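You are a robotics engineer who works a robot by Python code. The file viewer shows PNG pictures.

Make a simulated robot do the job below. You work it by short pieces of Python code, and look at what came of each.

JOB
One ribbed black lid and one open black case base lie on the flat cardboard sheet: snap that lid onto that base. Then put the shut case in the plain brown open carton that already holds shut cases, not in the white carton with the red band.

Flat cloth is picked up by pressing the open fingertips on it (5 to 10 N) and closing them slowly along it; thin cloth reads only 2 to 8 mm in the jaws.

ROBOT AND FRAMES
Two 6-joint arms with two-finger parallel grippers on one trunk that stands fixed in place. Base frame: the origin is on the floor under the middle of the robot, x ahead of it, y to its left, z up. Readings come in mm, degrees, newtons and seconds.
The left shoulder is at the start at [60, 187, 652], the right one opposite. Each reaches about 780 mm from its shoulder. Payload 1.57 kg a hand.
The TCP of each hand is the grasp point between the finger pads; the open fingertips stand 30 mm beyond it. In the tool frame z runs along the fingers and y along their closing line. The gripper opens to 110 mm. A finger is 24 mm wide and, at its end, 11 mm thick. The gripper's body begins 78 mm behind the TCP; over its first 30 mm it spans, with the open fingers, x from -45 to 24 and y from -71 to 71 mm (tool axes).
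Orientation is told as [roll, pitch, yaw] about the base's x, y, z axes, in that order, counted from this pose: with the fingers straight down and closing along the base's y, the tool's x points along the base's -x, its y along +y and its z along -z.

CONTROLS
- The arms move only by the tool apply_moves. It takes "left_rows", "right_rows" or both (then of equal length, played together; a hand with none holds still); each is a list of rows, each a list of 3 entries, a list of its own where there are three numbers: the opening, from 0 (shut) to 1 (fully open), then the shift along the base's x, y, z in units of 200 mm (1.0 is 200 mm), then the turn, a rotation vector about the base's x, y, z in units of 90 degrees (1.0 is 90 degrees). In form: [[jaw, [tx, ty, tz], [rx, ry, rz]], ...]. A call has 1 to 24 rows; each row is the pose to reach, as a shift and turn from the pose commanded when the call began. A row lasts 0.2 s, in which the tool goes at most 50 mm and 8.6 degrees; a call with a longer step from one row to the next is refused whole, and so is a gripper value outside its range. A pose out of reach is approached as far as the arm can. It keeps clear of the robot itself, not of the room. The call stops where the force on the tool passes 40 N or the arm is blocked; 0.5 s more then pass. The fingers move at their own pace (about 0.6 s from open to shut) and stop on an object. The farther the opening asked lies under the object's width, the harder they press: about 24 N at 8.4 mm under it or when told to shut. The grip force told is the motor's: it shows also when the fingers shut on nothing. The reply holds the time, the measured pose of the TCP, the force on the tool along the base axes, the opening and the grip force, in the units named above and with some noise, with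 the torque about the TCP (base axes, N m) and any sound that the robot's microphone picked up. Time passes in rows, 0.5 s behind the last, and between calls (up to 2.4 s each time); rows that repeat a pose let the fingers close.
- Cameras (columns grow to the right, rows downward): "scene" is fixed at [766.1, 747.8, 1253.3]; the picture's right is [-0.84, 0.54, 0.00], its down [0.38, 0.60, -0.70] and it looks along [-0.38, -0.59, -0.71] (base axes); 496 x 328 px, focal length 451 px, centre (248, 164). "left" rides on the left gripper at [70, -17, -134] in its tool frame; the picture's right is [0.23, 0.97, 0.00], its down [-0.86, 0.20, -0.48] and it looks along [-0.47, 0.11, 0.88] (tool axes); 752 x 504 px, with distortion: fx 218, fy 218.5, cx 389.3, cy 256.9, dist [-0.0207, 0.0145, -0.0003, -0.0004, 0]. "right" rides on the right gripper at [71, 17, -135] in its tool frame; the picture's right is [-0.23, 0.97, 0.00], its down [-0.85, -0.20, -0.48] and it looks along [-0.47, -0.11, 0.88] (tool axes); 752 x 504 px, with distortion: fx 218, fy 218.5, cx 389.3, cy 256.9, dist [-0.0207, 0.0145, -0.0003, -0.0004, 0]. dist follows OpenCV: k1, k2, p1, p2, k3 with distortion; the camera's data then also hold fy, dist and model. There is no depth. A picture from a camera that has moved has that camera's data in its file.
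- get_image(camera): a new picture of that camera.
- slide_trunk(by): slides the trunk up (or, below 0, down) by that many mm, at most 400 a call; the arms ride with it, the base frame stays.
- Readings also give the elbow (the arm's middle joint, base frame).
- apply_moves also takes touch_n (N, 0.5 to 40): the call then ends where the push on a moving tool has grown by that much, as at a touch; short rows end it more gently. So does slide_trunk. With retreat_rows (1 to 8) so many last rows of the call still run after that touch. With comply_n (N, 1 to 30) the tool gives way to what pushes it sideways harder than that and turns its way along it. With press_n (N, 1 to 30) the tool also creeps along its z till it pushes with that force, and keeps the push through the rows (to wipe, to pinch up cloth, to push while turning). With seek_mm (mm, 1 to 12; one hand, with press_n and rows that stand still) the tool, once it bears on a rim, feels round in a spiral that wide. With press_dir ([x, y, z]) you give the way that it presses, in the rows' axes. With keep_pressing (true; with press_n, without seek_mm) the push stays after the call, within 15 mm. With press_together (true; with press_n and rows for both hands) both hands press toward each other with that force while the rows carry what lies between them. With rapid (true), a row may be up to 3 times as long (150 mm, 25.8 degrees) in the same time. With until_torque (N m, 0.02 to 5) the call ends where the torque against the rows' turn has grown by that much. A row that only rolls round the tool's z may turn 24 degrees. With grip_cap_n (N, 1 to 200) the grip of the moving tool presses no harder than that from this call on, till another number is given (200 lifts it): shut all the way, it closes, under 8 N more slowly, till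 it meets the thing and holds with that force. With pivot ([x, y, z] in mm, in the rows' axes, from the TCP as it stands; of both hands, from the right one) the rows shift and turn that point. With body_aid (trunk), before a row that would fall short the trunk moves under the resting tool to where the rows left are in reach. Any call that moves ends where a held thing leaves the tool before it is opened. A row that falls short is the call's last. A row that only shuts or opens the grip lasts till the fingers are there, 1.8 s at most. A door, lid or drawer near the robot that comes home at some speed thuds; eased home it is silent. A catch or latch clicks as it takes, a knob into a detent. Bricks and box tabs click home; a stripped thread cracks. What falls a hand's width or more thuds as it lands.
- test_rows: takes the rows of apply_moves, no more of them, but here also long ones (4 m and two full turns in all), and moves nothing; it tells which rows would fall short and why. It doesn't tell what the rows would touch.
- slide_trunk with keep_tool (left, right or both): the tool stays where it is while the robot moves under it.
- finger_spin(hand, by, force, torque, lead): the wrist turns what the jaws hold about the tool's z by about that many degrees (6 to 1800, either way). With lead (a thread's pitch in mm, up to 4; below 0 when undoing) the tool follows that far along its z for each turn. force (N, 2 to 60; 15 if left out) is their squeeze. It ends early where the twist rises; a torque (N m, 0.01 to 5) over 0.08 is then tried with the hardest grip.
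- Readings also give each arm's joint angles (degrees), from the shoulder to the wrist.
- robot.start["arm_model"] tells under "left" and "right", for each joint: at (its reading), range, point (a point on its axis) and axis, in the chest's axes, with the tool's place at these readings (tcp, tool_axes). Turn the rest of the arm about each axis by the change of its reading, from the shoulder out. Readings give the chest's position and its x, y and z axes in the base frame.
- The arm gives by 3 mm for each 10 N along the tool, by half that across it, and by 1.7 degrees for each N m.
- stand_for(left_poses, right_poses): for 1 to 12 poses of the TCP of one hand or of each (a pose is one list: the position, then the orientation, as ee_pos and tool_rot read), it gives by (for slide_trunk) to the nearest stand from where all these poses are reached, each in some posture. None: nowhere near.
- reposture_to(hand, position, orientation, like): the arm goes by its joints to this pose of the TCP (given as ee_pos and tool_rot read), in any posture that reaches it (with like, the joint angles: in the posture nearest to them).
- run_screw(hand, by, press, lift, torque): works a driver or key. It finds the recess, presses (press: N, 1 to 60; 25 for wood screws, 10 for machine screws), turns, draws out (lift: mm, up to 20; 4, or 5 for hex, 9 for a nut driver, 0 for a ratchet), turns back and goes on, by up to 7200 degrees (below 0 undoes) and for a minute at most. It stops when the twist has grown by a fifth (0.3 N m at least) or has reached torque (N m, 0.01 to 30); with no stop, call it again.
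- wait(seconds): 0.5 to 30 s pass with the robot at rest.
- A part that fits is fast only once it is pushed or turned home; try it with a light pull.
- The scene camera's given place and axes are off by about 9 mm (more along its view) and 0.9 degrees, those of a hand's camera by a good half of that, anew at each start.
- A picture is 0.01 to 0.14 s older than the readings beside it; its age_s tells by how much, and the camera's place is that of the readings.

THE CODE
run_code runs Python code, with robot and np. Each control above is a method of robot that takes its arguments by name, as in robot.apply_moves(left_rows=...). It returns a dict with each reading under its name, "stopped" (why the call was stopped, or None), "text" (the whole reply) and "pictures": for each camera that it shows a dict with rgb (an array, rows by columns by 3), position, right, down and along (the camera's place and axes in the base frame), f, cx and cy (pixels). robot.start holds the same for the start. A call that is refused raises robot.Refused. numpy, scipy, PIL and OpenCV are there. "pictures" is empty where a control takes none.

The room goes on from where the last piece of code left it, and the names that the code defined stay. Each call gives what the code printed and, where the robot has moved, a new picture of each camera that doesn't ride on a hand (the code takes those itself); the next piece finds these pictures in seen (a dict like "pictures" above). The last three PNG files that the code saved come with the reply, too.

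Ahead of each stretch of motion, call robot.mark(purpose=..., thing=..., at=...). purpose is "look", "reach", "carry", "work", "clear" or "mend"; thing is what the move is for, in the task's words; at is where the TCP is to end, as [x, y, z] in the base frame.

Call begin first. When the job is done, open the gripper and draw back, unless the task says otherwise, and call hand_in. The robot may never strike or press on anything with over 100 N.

Request:
begin()

```text
The code runs in /workdir/runs/start0.
time: 0.0
left_ee_pos: [451.1, 280.9, 511.4]
left_tool_rot: [0.0, 0.0, 0.0]
left_wrist_force: [0.7, 0.7, -0.3]
left_ft_torque: [0.03, -0.02, -0.02]
left_finger_gap: 109.7
left_gripper_force: 0.0
left_joint angles: [13.4, 31.8, 0.0, 94.3, 0.0, 53.9, -13.4]
left_elbow: [236.7, 227.9, 875.8]
right_ee_pos: [459.7, -156.4, 513.3]
right_tool_rot: [0.0, 0.1, 0.0]
right_wrist_force: [-0.1, 0.2, 0.6]
right_ft_torque: [0.01, -0.01, 0.01]
right_finger_gap: 110.0
right_gripper_force: 0.1
right_joint angles: [-4.5, 31.4, 0.0, 94.8, 0.0, 53.7, 4.6]
right_elbow: [236.2, -171.7, 877.7]
trunk travel left (down, up): [-180.0, 810.0]
chest position: [1.8, 0.3, 652.0]
chest axes: [[1.0, -0.0004, -0.0016], [0.0004, 1.0, -0.0003], [0.0016, 0.0003, 1.0]]
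at 0 s; pictures: scene
```

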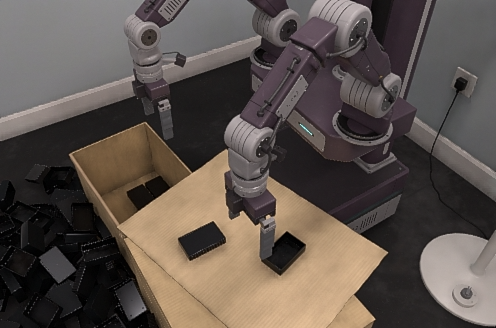

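```python
from PIL import Image
import cv2
print(robot.start.keys())
pics={}
for c in ['scene','left','right']:
    r=robot.get_image(camera=c)
    p=r['pictures'][c]; pics[c]=p
    print(c,{k:v for k,v in p.items() if k!='rgb'})
    im=Image.fromarray(p['rgb'])
    im=im.resize((im.width*(3 if c=='scene' else 2),im.height*(3 if c=='scene' else 2)),Image.BICUBIC)
    im.save(c+'.png')
print(r['text'])
print(robot.start['arm_model'])
```

```text
dict_keys(['stopped', 'text', 'time', 'left_ee_pos', 'left_tool_rot', 'left_wrist_force', 'left_ft_torque', 'left_finger_gap', 'left_gripper_force', 'left_joint angles', 'left_elbow', 'right_ee_pos', 'right_tool_rot', 'right_wrist_force', 'right_ft_torque', 'right_finger_gap', 'right_gripper_force', 'right_joint angles', 'right_elbow', 'trunk travel left (down, up)', 'chest position', 'chest axes', 'pictures', 'arm_model'])
scene {'position': array([ 766.1,  747.8, 1253.3]), 'right': array([-0.8432,  0.5377,  0.    ]), 'down': array([ 0.3841,  0.6024, -0.6997]), 'along': array([-0.3762, -0.59  , -0.7144]), 'f': 450.6, 'cx': 248.0, 'cy': 164.0, 'age_s': 0.037}
left {'position': array([381.9, 264.5, 645.5]), 'right': array([-2.256e-01,  9.742e-01,  4.000e-04]), 'down': array([0.8557, 0.198 , 0.4781]), 'along': array([ 0.4657,  0.1082, -0.8783]), 'f': 218.0, 'cx': 389.3, 'cy': 256.9, 'fy': 218.5, 'dist': array([-0.0207,  0.0145, -0.0003, -0.0004,  0.    ]), 'model': 'radial', 'age_s': 0.029}
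right {'position': array([ 387.3, -138.8,  646.8]), 'right': array([0.2274, 0.9738, 0.0011]), 'down': array([ 0.8561, -0.2004,  0.4763]), 'along': array([ 0.464 , -0.1074, -0.8793]), 'f': 218.0, 'cx': 389.3, 'cy': 256.9, 'fy': 218.5, 'dist': array([-0.0207,  0.0145, -0.0003, -0.0004,  0.    ]), 'model': 'radial', 'age_s': 0.021}
taken
{'left': {'at': [13.36, 31.77, 0.0, 94.34, 0.03, 53.85, -13.4], 'range': [[-129.0, 129.0], [-18.0, 155.0], [0.0, 0.0], [2.0, 147.0], [-164.0, 164.0], [-55.0, 115.0], [-172.0, 172.0]], 'point': [[59.1, 187.2, -99.5], [59.0, 187.1, 0.5], [102.8, 197.5, 73.4], [232.6, 228.4, 226.1], [315.0, 247.9, 205.8], [449.5, 279.9, 105.3], [449.6, 279.9, 35.3]], 'axis': [[-0.0016, -0.0003, 1.0], [-0.231, 0.973, 0.0], [0.0, 0.0, 0.0], [-0.231, 0.973, 0.0], [-0.787, -0.1868, 0.588], [-0.2313, 0.9729, -0.0004], [-0.0023, -0.0001, 1.0]], 'slides': [False, False, False, False, False, False, False], 'tcp': [450.0, 279.9, -137.7], 'tool_axes': [[-1.0, 0.0005, -0.0023], [0.0005, 1.0, 0.0001], [0.0023, 0.0001, -1.0]]}, 'right': {'at': [-4.53, 31.42, 0.0, 94.84, -0.01, 53.7, 4.56], 'range': [[-129.0, 129.0], [-18.0, 155.0], [0.0, 0.0], [2.0, 147.0], [-164.0, 164.0], [-55.0, 115.0], [-172.0, 172.0]], 'point': [[59.1, -187.6, -99.6], [59.0, -187.6, 0.4], [103.4, -184.1, 73.6], [235.5, -173.7, 227.0], [319.9, -167.0, 206.5], [457.4, -156.0, 105.7], [457.5, -156.0, 35.7]], 'axis': [[0.0016, 0.0003, -1.0], [-0.079, 0.9969, 0.0002], [0.0, 0.0, 0.0], [-0.079, 0.9969, 0.0002], [0.8047, 0.0639, -0.5902], [-0.0791, 0.9969, 0.0001], [0.0022, 0.0003, -1.0]], 'slides': [False, False, False, False, False, False, False], 'tcp': [457.9, -156.0, -137.3], 'tool_axes': [[-1.0, 0.0003, -0.0022], [0.0003, 1.0, 0.0003], [0.0022, 0.0003, -1.0]]}}
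at 0 s; pictures: scene.png, left.png, right.png
```

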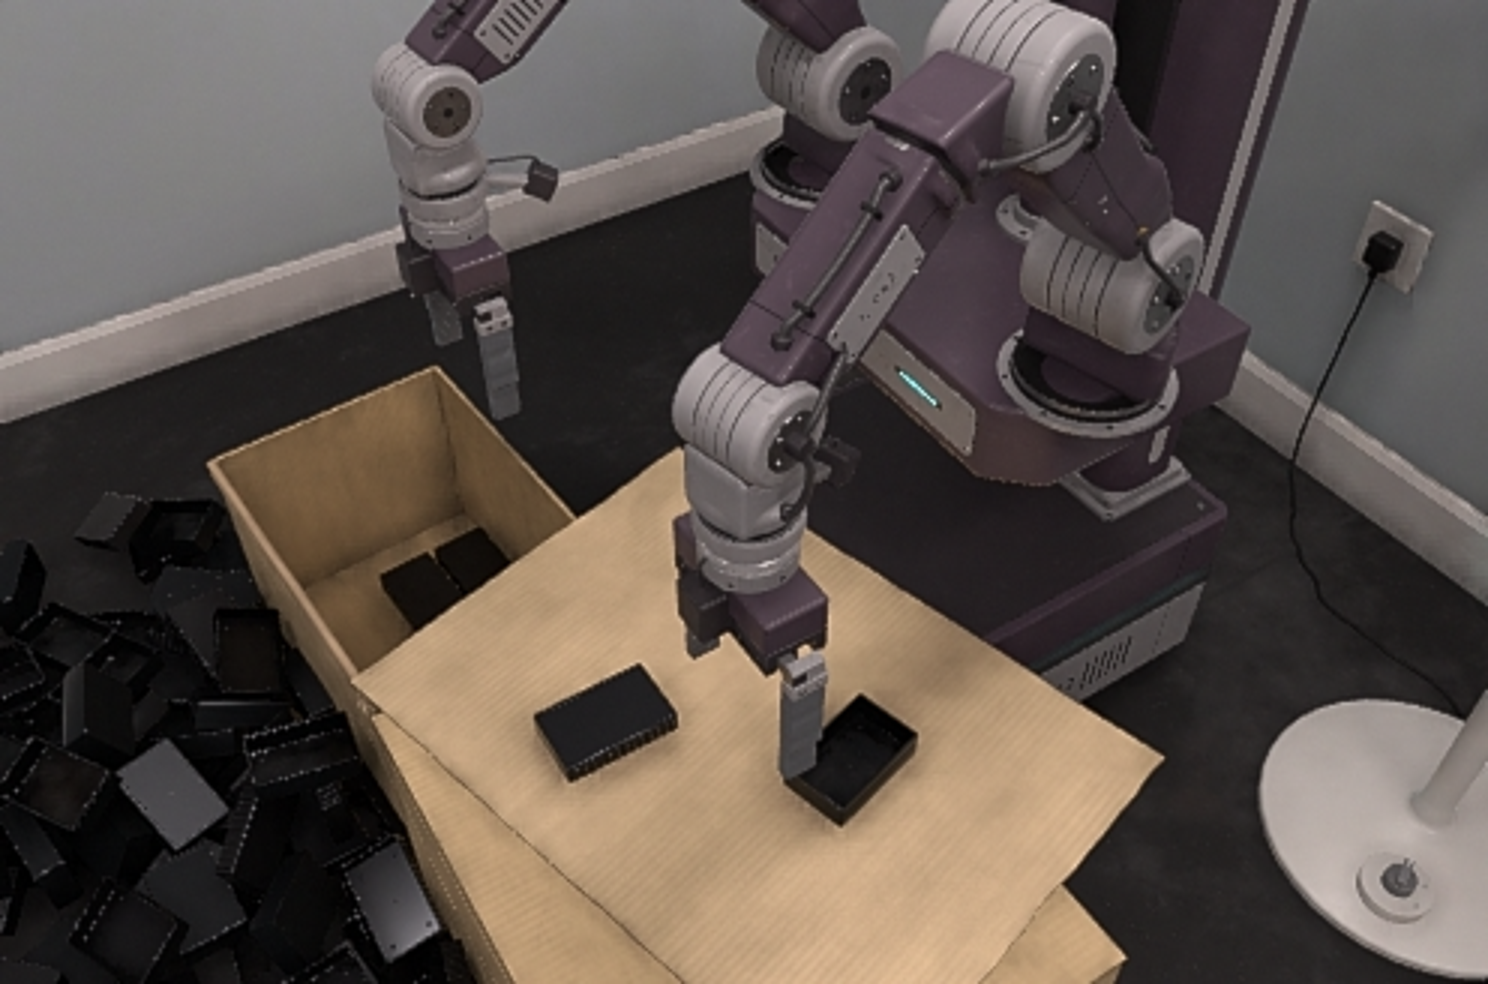

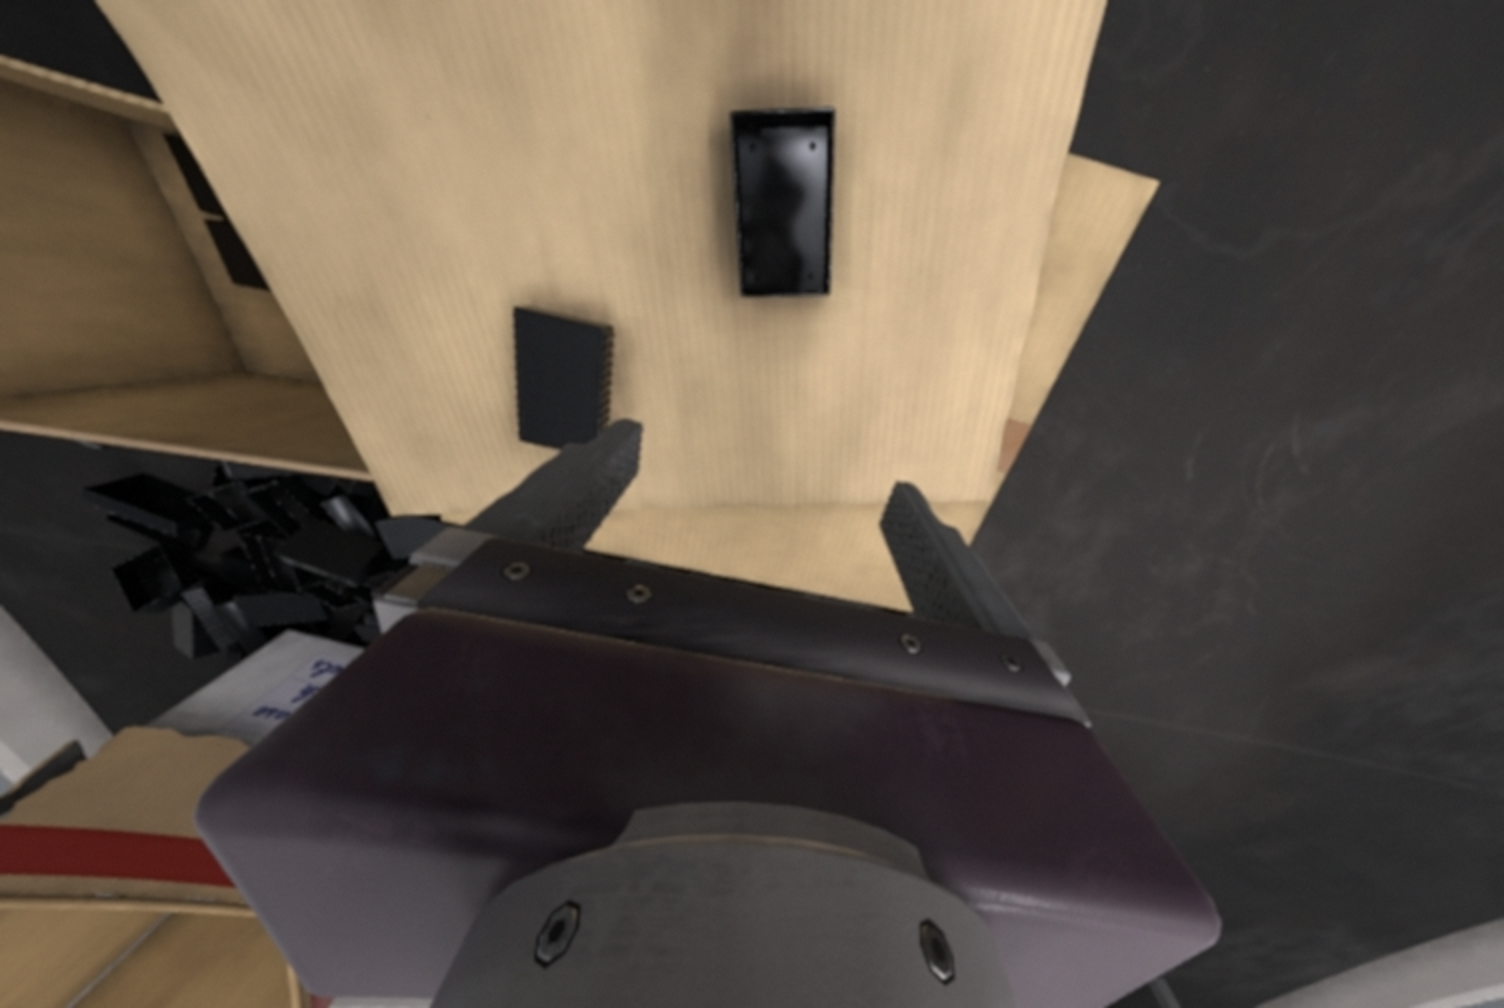

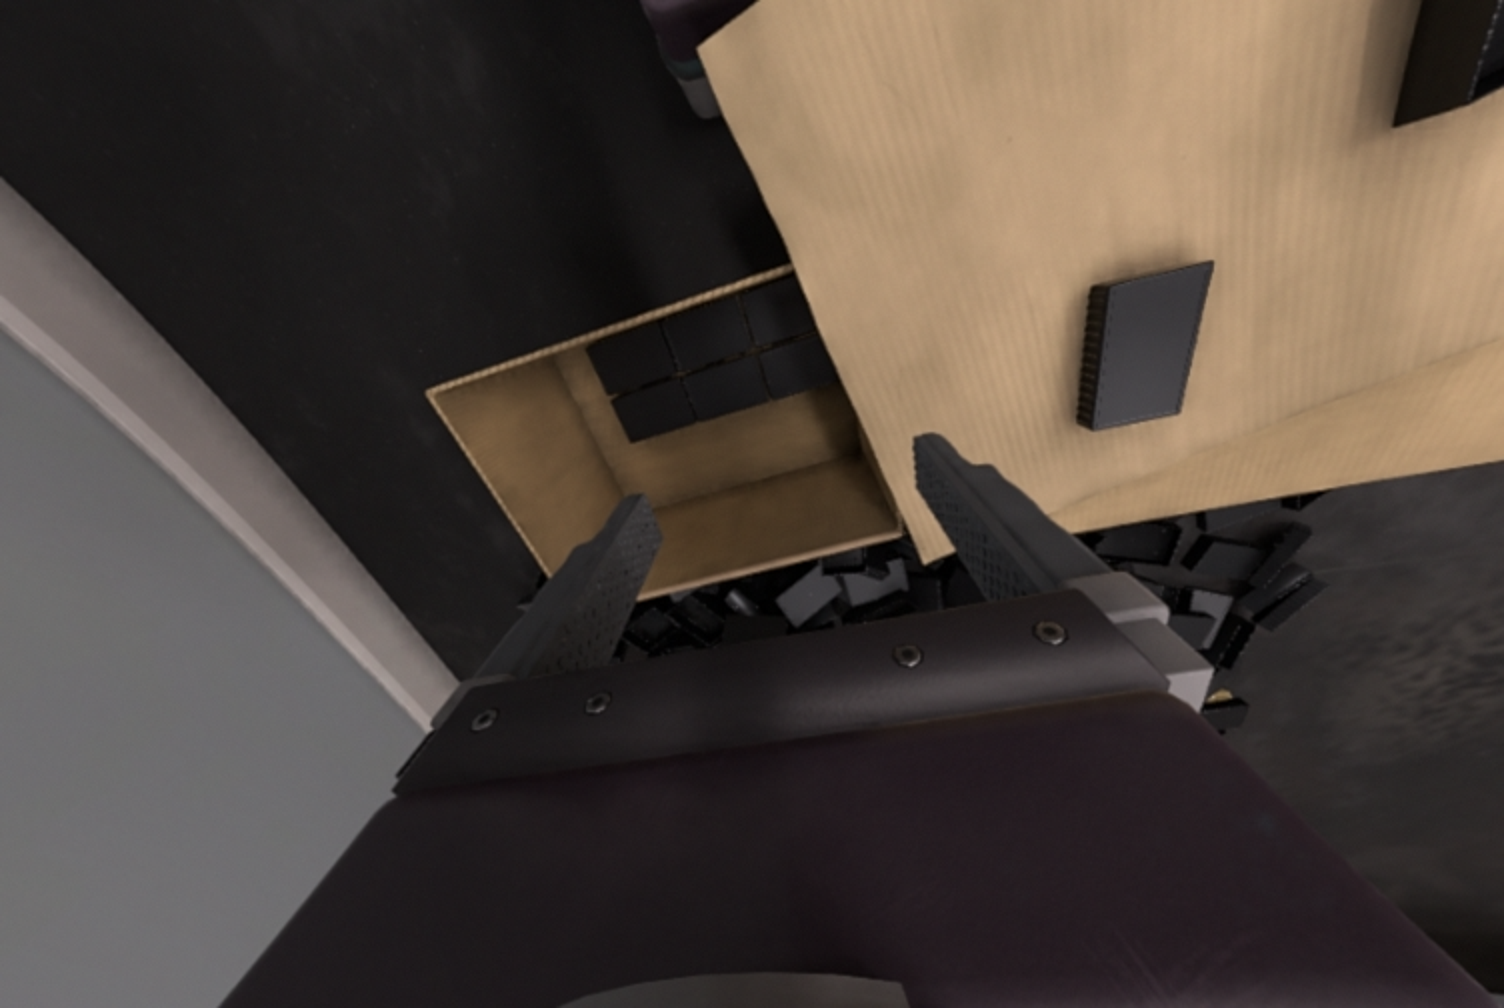

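```python
def grab(c,n=8):
    acc=None
    for i in range(n):
        r=robot.get_image(camera=c); p=r['pictures'][c]
        acc=p['rgb'].astype(float) if acc is None else acc+p['rgb']
    p=dict(p); p['rgb']=acc/n
    return p
def crop(p,x0,y0,x1,y1,s,name,gamma=0.55,ticks=10):
    a=np.clip(p['rgb'][y0:y1,x0:x1]/255.,0,1)**gamma*255
    im=cv2.resize(a.astype(np.float32),None,fx=s,fy=s,interpolation=cv2.INTER_CUBIC)
    im=np.clip(im,0,255).astype(np.uint8).copy()
    for x in range((x0//ticks+1)*ticks,x1,ticks):
        X=int((x-x0+0.5)*s); cv2.line(im,(X,0),(X,8),(255,0,0),1); cv2.putText(im,str(x),(X-12,20),0,0.38,(255,0,0),1)
    for y in range((y0//ticks+1)*ticks,y1,ticks):
        Y=int((y-y0+0.5)*s); cv2.line(im,(0,Y),(8,Y),(255,0,0),1); cv2.putText(im,str(y),(10,Y+4),0,0.38,(255,0,0),1)
    if name: Image.fromarray(im).save(name)
    return im
P0={c:grab(c) for c in ['scene','left','right']}
print(robot.get_image(camera='left').keys())
crop(P0['scene'],165,205,320,290,9,'a.png')
crop(P0['left'],240,40,440,240,6,'b.png')
crop(P0['right'],520,0,752,230,5,'c.png')
```

```text
dict_keys(['stopped', 'text', 'taken', 'pictures'])
at 0 s; pictures: a.png, b.png, c.png
```

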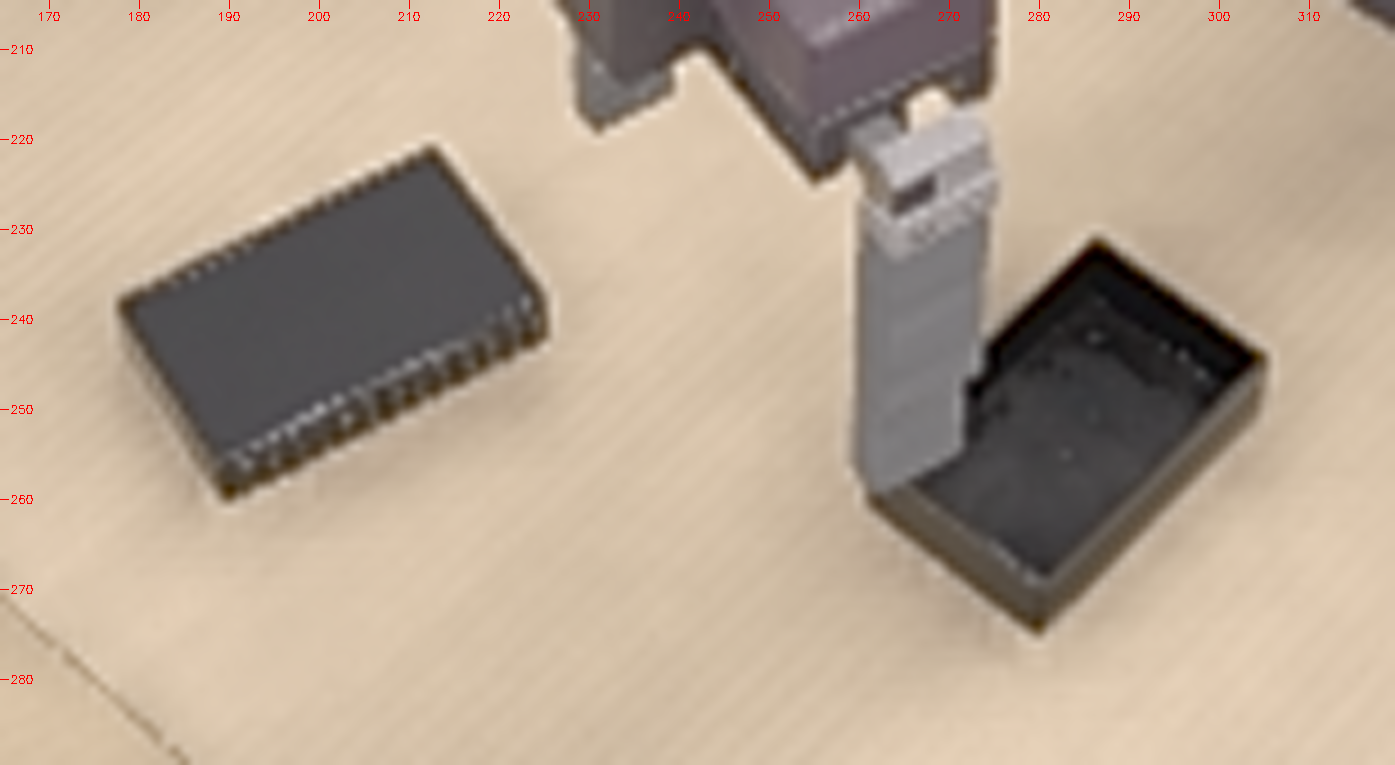

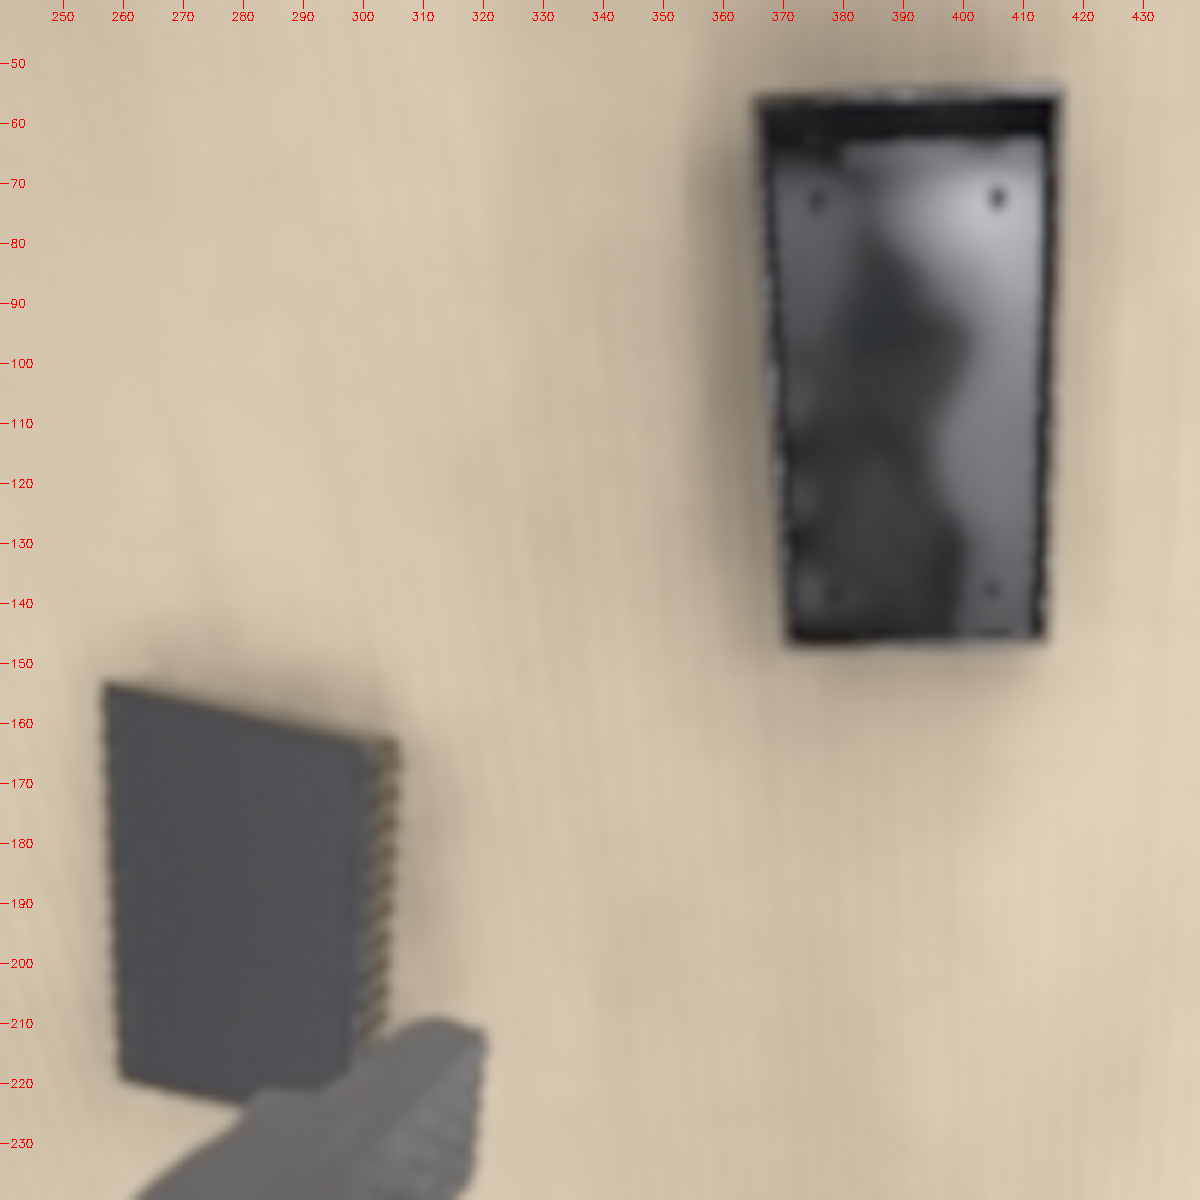

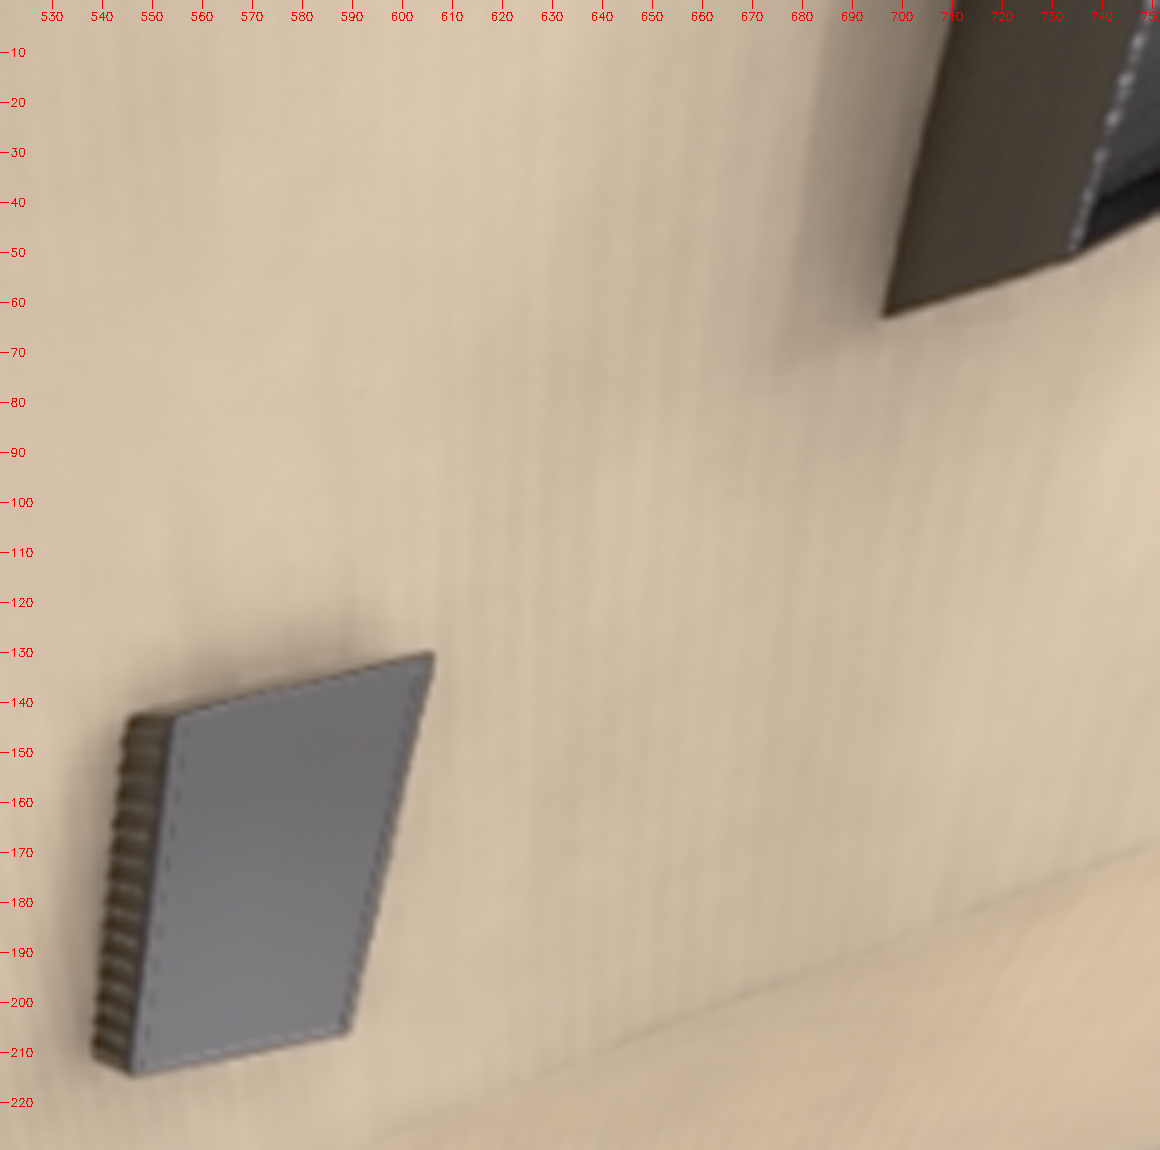

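```python
from scipy.spatial.transform import Rotation as Rot
from scipy.optimize import least_squares
def KD(p):
    K=np.array([[p['f'],0,p['cx']],[0,p.get('fy',p['f']),p['cy']],[0,0,1.]])
    return K,np.array(p.get('dist',np.zeros(5)),float)
def Rc(p):
    M=np.array([p['right'],p['down'],p['along']]).T
    u,s,v=np.linalg.svd(M); return u@v
def ray(p,uv):
    K,D=KD(p)
    xy=cv2.undistortPointsIter(np.array([[uv]],float),K,D,None,None,(3,100,1e-10))[0,0]
    d=Rc(p)@np.array([xy[0],xy[1],1]); return np.array(p['position'],float),d/np.linalg.norm(d)
def proj(p,X):
    K,D=KD(p); X=np.atleast_2d(X).astype(float)
    Xc=(X-p['position'])@Rc(p)
    return cv2.projectPoints(Xc,np.zeros(3),np.zeros(3),K,D)[0][:,0]
def tri(obs):
    A=np.zeros((3,3));b=np.zeros(3)
    for p,uv in obs:
        o,d=ray(p,uv);M=np.eye(3)-np.outer(d,d);A+=M;b+=M@o
    X=np.linalg.solve(A,b)
    return X.round(1),[ (proj(p,X)[0]-uv).round(1).tolist() for p,uv in obs]
def onz(p,uv,z):
    o,d=ray(p,uv); return o+d*(z-o[2])/d[2]
S,L,R=P0['scene'],P0['left'],P0['right']
print('lid')
print(tri([(L,(256.8,153.2)),(R,(554.5,142.5)),(S,(212.5,221))]))
print(tri([(L,(301,163.3)),(R,(606.3,130)),(S,(225,237.5))]))
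print(tri([(L,(259.5,219.5)),(R,(546.3,215)),(S,(177.8,238))]))
print(tri([(R,(589.5,206)),(S,(189.7,255.5))]))
print('LR only')
print(tri([(L,(256.8,153.2)),(R,(554.5,142.5))]))
print(tri([(L,(301,163.3)),(R,(606.3,130))]))
print(tri([(L,(259.5,219.5)),(R,(546.3,215))]))
print('base')
print(tri([(L,(365.5,55.5)),(S,(286.5,231))]))
print(tri([(L,(416.5,54.3)),(S,(305.5,244))]))
print(tri([(L,(414,146.5)),(S,(280.3,269.5))]))
print(tri([(L,(370.5,147.3)),(R,(734,51))]))
print('carton')
print(tri([(R,(213.5,196)),(S,(145.5,122))]))
print('sheet')
print(tri([(R,(349,23.5)),(S,(226,149))]))
print(tri([(R,(463,282)),(S,(117.5,227))]))
crop(S,60,110,200,240,8,'a.png')
crop(R,200,110,470,310,5,'b.png')
crop(L,0,10,220,260,5,'c.png')
```

```text
lid
(array([447.4,  85.5, 299. ]), [[2.5, 3.8], [-3.3, 2.9], [2.5, -1.7]])
(array([447. , 149.5, 301.4]), [[2.3, 4.2], [-4.5, 2.7], [2.4, -1.9]])
(array([551.5,  84.8, 299.6]), [[2.4, 3.9], [-2.9, -0.4], [1.6, -1.5]])
(array([554.2, 152.6, 302.7]), [[-0.9, 1.4], [0.9, -0.1]])
LR only
(array([442.8,  85.5, 305.2]), [[-0.0, 0.7], [0.0, -0.7]])
(array([442.3, 148.3, 308.5]), [[-0.1, 1.1], [0.1, -1.3]])
(array([546. ,  84.1, 306.4]), [[-0.4, 2.2], [-0.4, -2.2]])
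base
(array([302.9, 214. , 289.7]), [[-1.5, 2.4], [1.1, -0.1]])
(array([289.3, 275.7, 296.5]), [[-1.4, 2.5], [1.0, -0.3]])
(array([385.5, 300.5, 293.7]), [[-1.1, 1.1], [0.9, 0.0]])
(array([398.2, 242.5, 320. ]), [[-0.1, 0.4], [0.3, -0.7]])
carton
(array([ 404.1, -521.1,  183.6]), [[0.6, -0.8], [-0.5, -0.3]])
sheet
(array([ 261.4, -159.8,  268.8]), [[1.3, 10.0], [2.3, -1.3]])
(array([672.9, -48.5, 277.1]), [[0.3, -0.6], [-0.5, -0.2]])
at 0 s; pictures: a.png, b.png, c.png
```

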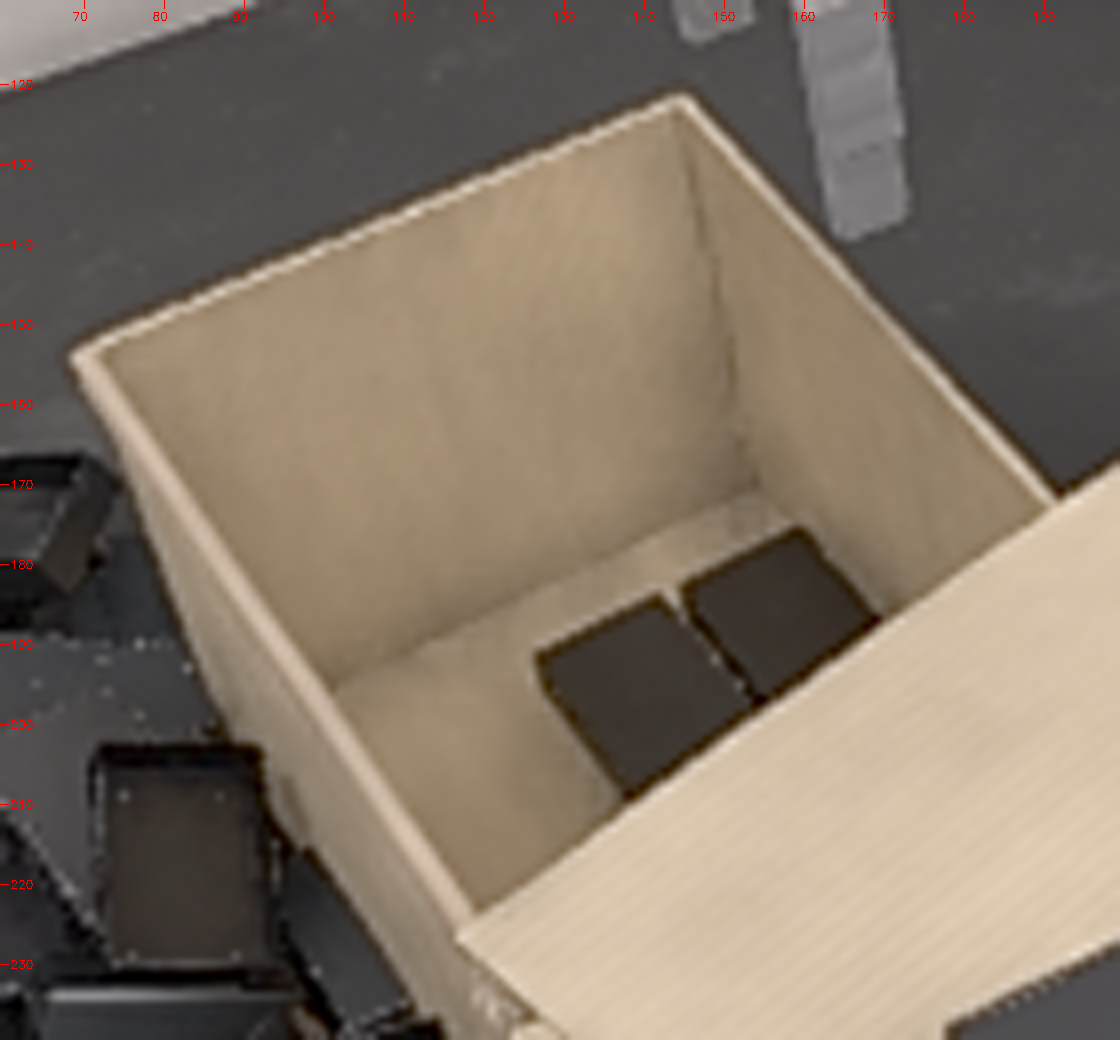

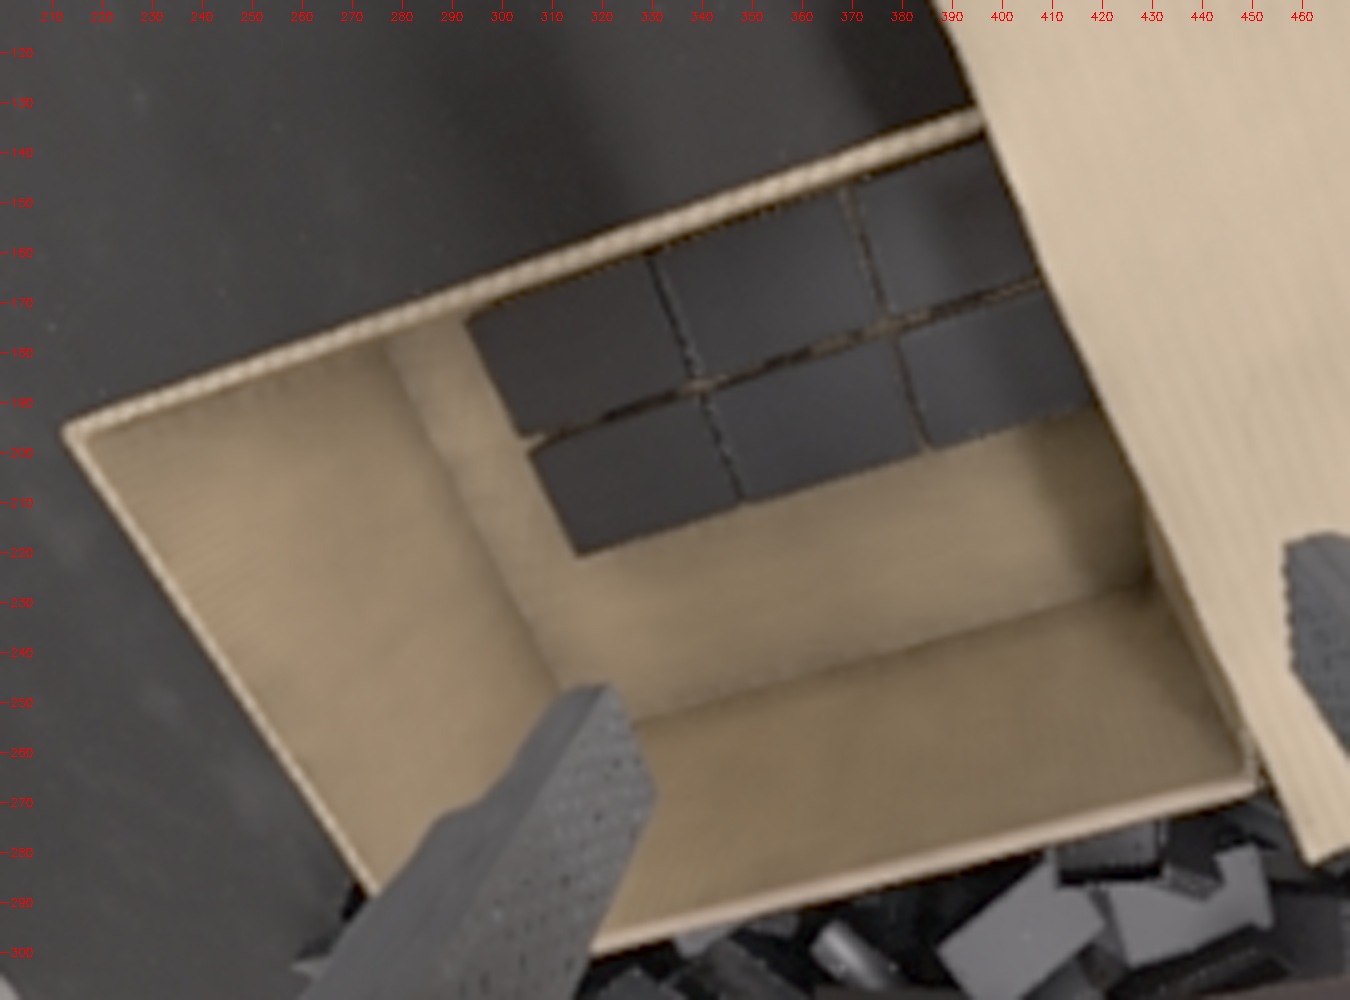

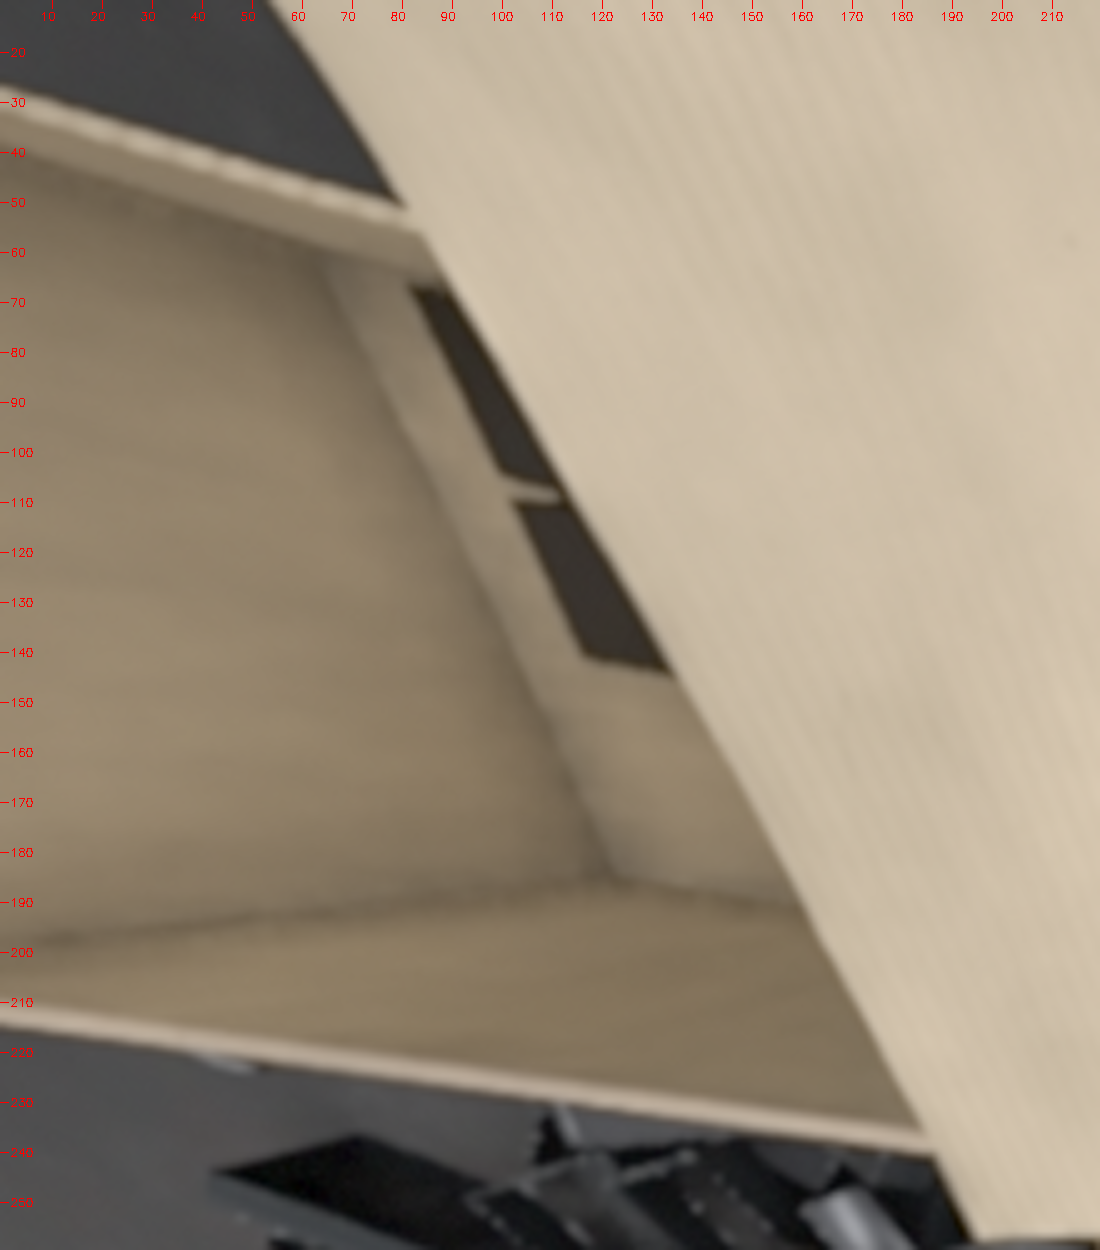

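```python
print('cases')
print(tri([(R,(315,221)),(S,(126.3,191.2)),(L,(116,141))]))
print(tri([(R,(305,200)),(S,(142,183.3)),(L,(101.5,109))]))
print(tri([(R,(293,173.5)),(S,(160,175.3)),(L,(81.5,66.5))]))
print('floor corner',tri([(S,(99,196.5)),(L,(122,185))]))
for z in (185,195):
    print('rim',z,onz(R,(213,195.5),z),onz(R,(451,267),z),onz(R,(396,133),z),onz(R,(275,288),z),onz(R,(319,299),z),onz(S,(69,153.5),z),onz(S,(145,121.5),z))
print('floor',onz(R,(430,226),5),onz(R,(326,254),5),onz(R,(277,180),5),onz(R,(311,247),5))
print('cases',[onz(R,u,35).round() for u in [(315,221),(305,200),(293,173.5),(348,210.5),(384,200),(417,191)]])
for z in (310,315,320):
    c=np.array([onz(L,u,z) for u in [(365.5,55.5),(416.5,54.3),(414,146.5),(370.5,147.3)]])
    print(z,c.mean(0),np.linalg.norm(np.roll(c,-1,0)-c,axis=1),np.degrees(np.arctan2(*(c[2]+c[3]-c[0]-c[1])[[1,0]])))
for nm,pose in dict(lid=[495,117,322,0,0,0],base=[348,260,345,0,0,14],baseup=[348,260,385,0,0,14],cart=[560,-320,50,0,0,-85],cart2=[520,-320,80,0,0,-85],cart3=[520,-320,80,0,0,0],cart4=[600,-320,50,0,0,-85],cart5=[520,-320,80,0,0,95]).items():
    print(nm,'R',robot.stand_for(right_poses=[pose])['text'],'| L',robot.stand_for(left_poses=[pose])['text'])
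```

```text
cases
(array([ 554.2, -416.6,   -2. ]), [[-0.6, 0.4], [0.5, -1.3], [4.2, 1.9]])
(array([ 488. , -422.3,   -3.5]), [[-0.7, 0.9], [1.0, -1.3], [4.9, 2.5]])
(array([ 412.4, -425.1,   -3.8]), [[-0.4, 1.6], [1.1, -1.6], [6.3, 3.0]])
floor corner (array([ 654.5, -410. ,   33.2]), [[-0.1, -0.5], [1.1, 0.2]])
rim 185 [ 404.14495439 -522.50749199  185.        ] [693.50002003 -52.85087523 185.        ] [ 380.60195224 -123.94538709  185.        ] [ 652.86358061 -507.94943636  185.        ] [ 713.2638248  -409.02323121  185.        ] [ 689.26742359 -503.33769303  185.        ] [ 404.13877047 -520.29532168  185.        ]
rim 195 [ 403.78018708 -514.19853807  195.        ] [686.86944358 -54.7120516  195.        ] [ 380.74699441 -124.26705476  195.        ] [ 647.11296171 -499.95572834  195.        ] [ 706.20527511 -403.17171039  195.        ] [ 689.98662771 -491.62621037  195.        ] [ 407.52696882 -508.42510431  195.        ]
floor [648.58363792 -68.94050193   5.        ] [ 667.34313194 -419.77989106    5.        ] [ 413.93216167 -469.79602504    5.        ] [ 631.80055747 -458.36372525    5.        ]
cases [array([ 544., -399.,   35.]), array([ 480., -402.,   35.]), array([ 407., -405.,   35.]), array([ 536., -294.,   35.]), array([ 531., -187.,   35.]), array([527., -93.,  35.])]
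310 [344.29906997 259.07517309 310.        ] [59.71651774 96.22773182 60.03095308 96.1555706 ] 14.249174616399879
315 [344.8594415  259.15601999 315.        ] [58.82655474 94.79363745 59.136304   94.72255166] 14.24917461639987
320 [345.41981304 259.23686689 320.        ] [57.93659173 93.35954309 58.24165492 93.28953273] 14.249174616399868
lid R by: None | L by: -100.0
base R by: None | L by: 0.0
baseup R by: None | L by: 0.0
cart R by: None | L by: None
cart2 R by: None | L by: None
cart3 R by: None | L by: None
cart4 R by: None | L by: None
cart5 R by: None | L by: None
at 0 s; pictures: scene
```

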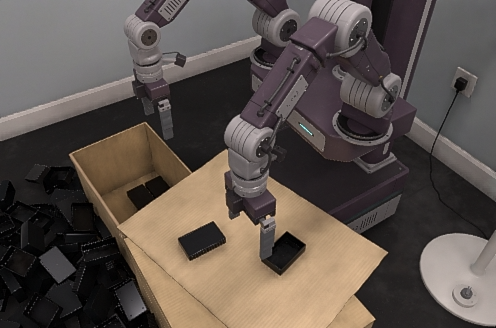

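```python
R0=np.diag([-1.,1,-1])
def Rof(rpy): return Rot.from_euler('xyz',rpy,degrees=True)
cmd={'left':[np.array(robot.start['left_ee_pos'],float),Rof(robot.start['left_tool_rot'])],'right':[np.array(robot.start['right_ee_pos'],float),Rof(robot.start['right_tool_rot'])]}
def row(h,pos,rot,jaw):
    if not isinstance(rot,Rot): rot=Rof(rot)
    return [float(jaw),((np.array(pos)-cmd[h][0])/200).tolist(),((rot*cmd[h][1].inv()).as_rotvec(degrees=True)/90).tolist()]
def T(h,*poses):
    r=robot.test_rows(**{h+'_rows':[row(h,p[:3],p[3:],1) for p in poses]}); print(h,poses,'\n   ',r['text'])
T('left',[495,117,322,0,0,0])
T('left',[348,260,345,0,0,14])
T('right',[495,60,322,0,0,0])
T('right',[495,117,322,0,0,0])
T('right',[495,117,322,0,-15,0])
T('right',[520,-320,400,0,0,-85],[520,-320,80,0,0,-85])
T('right',[520,-320,400,0,0,0],[520,-320,80,0,0,0])
T('right',[520,-320,400,0,0,0],[520,-280,80,0,-15,0])
T('right',[520,-320,400,0,0,0],[600,-280,50,0,-25,0])
```

```text
left ([495, 117, 322, 0, 0, 0],) 
    every row is in reach
left ([348, 260, 345, 0, 0, 14],) 
    every row is in reach
right ([495, 60, 322, 0, 0, 0],) 
    every row is in reach
right ([495, 117, 322, 0, 0, 0],) 
    every row is in reach
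right ([495, 117, 322, 0, -15, 0],) 
    every row is in reach
right ([520, -320, 400, 0, 0, -85], [520, -320, 80, 0, 0, -85]) 
    right hand would fall short: row 2 (row 2: the arm is stretched; short by 66.0 mm and 0.0 degrees; the last pose is in reach with the trunk moved by -100.0 mm; with body_aid the robot looks for a place from which the rows are in reach)
right ([520, -320, 400, 0, 0, 0], [520, -320, 80, 0, 0, 0]) 
    right hand would fall short: row 2 (row 2: the arm is stretched; short by 75.0 mm and 0.0 degrees; the last pose is in reach with the trunk moved by -100.0 mm; with body_aid the robot looks for a place from which the rows are in reach)
right ([520, -320, 400, 0, 0, 0], [520, -280, 80, 0, -15, 0]) 
    every row is in reach
right ([520, -320, 400, 0, 0, 0], [600, -280, 50, 0, -25, 0]) 
    right hand would fall short: row 2 (row 2: the arm is stretched; short by 77.0 mm and 5.0 degrees; the last pose is in reach with the trunk moved by -150.0 mm; with body_aid the robot looks for a place from which the rows are in reach)
at 0 s; pictures: scene
```

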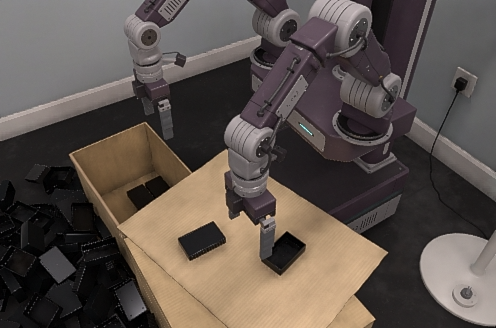

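```python
print('fan foot',onz(S,(467,279),20),'pole',onz(S,(478,270),30))
print('sheet',[onz(L,u,292).round() for u in [(553,0),(535,77),(497,250),(488,268)]],'box corner',onz(L,(580,90),280).round())
print('sheet scene',[onz(S,u,292).round() for u in [(387,252),(226,149),(117.5,227)]])
def T2(ls,rs):
    r=robot.test_rows(left_rows=[row('left',p[:3],p[3:],1) for p in ls],right_rows=[row('right',p[:3],p[3:],1) for p in rs]); print(rs,'\n   ',r['text'])
Lp=[350,515,540,0,0,14]
for pit in (0,-10,-15):
    rs=[[475,117,400,0,pit,0],[487,117,325,0,pit,0],[420,190,400,0,pit,7],[338,258,380,0,pit,14],[338,258,335,0,pit,14]]
    T2([Lp]*5,rs)
for pit in (-10,-15,-18):
    T2([Lp]*2,[[550,-250,400,0,pit,3],[592,-250,52,0,pit,3]])
crop(R,270,200,520,340,6,'a.png',gamma=0.6)
```

```text
fan foot [-184.04169103  506.2008509    20.        ] pole [-230.64338857  505.87163098   30.        ]
sheet [array([211., 413., 292.]), array([273., 431., 292.]), array([511., 496., 292.]), array([550., 497., 292.])] box corner [268. 503. 280.]
sheet scene [array([132., 402., 292.]), array([ 282., -137.,  292.]), array([673., -35., 292.])]
[[475, 117, 400, 0, 0, 0], [487, 117, 325, 0, 0, 0], [420, 190, 400, 0, 0, 7], [338, 258, 380, 0, 0, 14], [338, 258, 335, 0, 0, 14]] 
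    every row is in reach
[[475, 117, 400, 0, -10, 0], [487, 117, 325, 0, -10, 0], [420, 190, 400, 0, -10, 7], [338, 258, 380, 0, -10, 14], [338, 258, 335, 0, -10, 14]] 
    every row is in reach
[[475, 117, 400, 0, -15, 0], [487, 117, 325, 0, -15, 0], [420, 190, 400, 0, -15, 7], [338, 258, 380, 0, -15, 14], [338, 258, 335, 0, -15, 14]] 
    every row is in reach
[[550, -250, 400, 0, -10, 3], [592, -250, 52, 0, -10, 3]] 
    right hand would fall short: row 2 (row 2: the arm is stretched; short by 110.0 mm and 0.0 degrees; the last pose is in reach with the trunk moved by -150.0 mm; with body_aid the robot looks for a place from which the rows are in reach)
[[550, -250, 400, 0, -15, 3], [592, -250, 52, 0, -15, 3]] 
    right hand would fall short: row 2 (row 2: the arm is stretched; short by 83.0 mm and 0.0 degrees; the last pose is in reach with the trunk moved by -100.0 mm; with body_aid the robot looks for a place from which the rows are in reach)
[[550, -250, 400, 0, -18, 3], [592, -250, 52, 0, -18, 3]] 
    right hand would fall short: row 2 (row 2: the arm is stretched; short by 71.0 mm and 0.0 degrees; the last pose is in reach with the trunk moved by -100.0 mm; with body_aid the robot looks for a place from which the rows are in reach)
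at 0 s; pictures: scene, a.png
```

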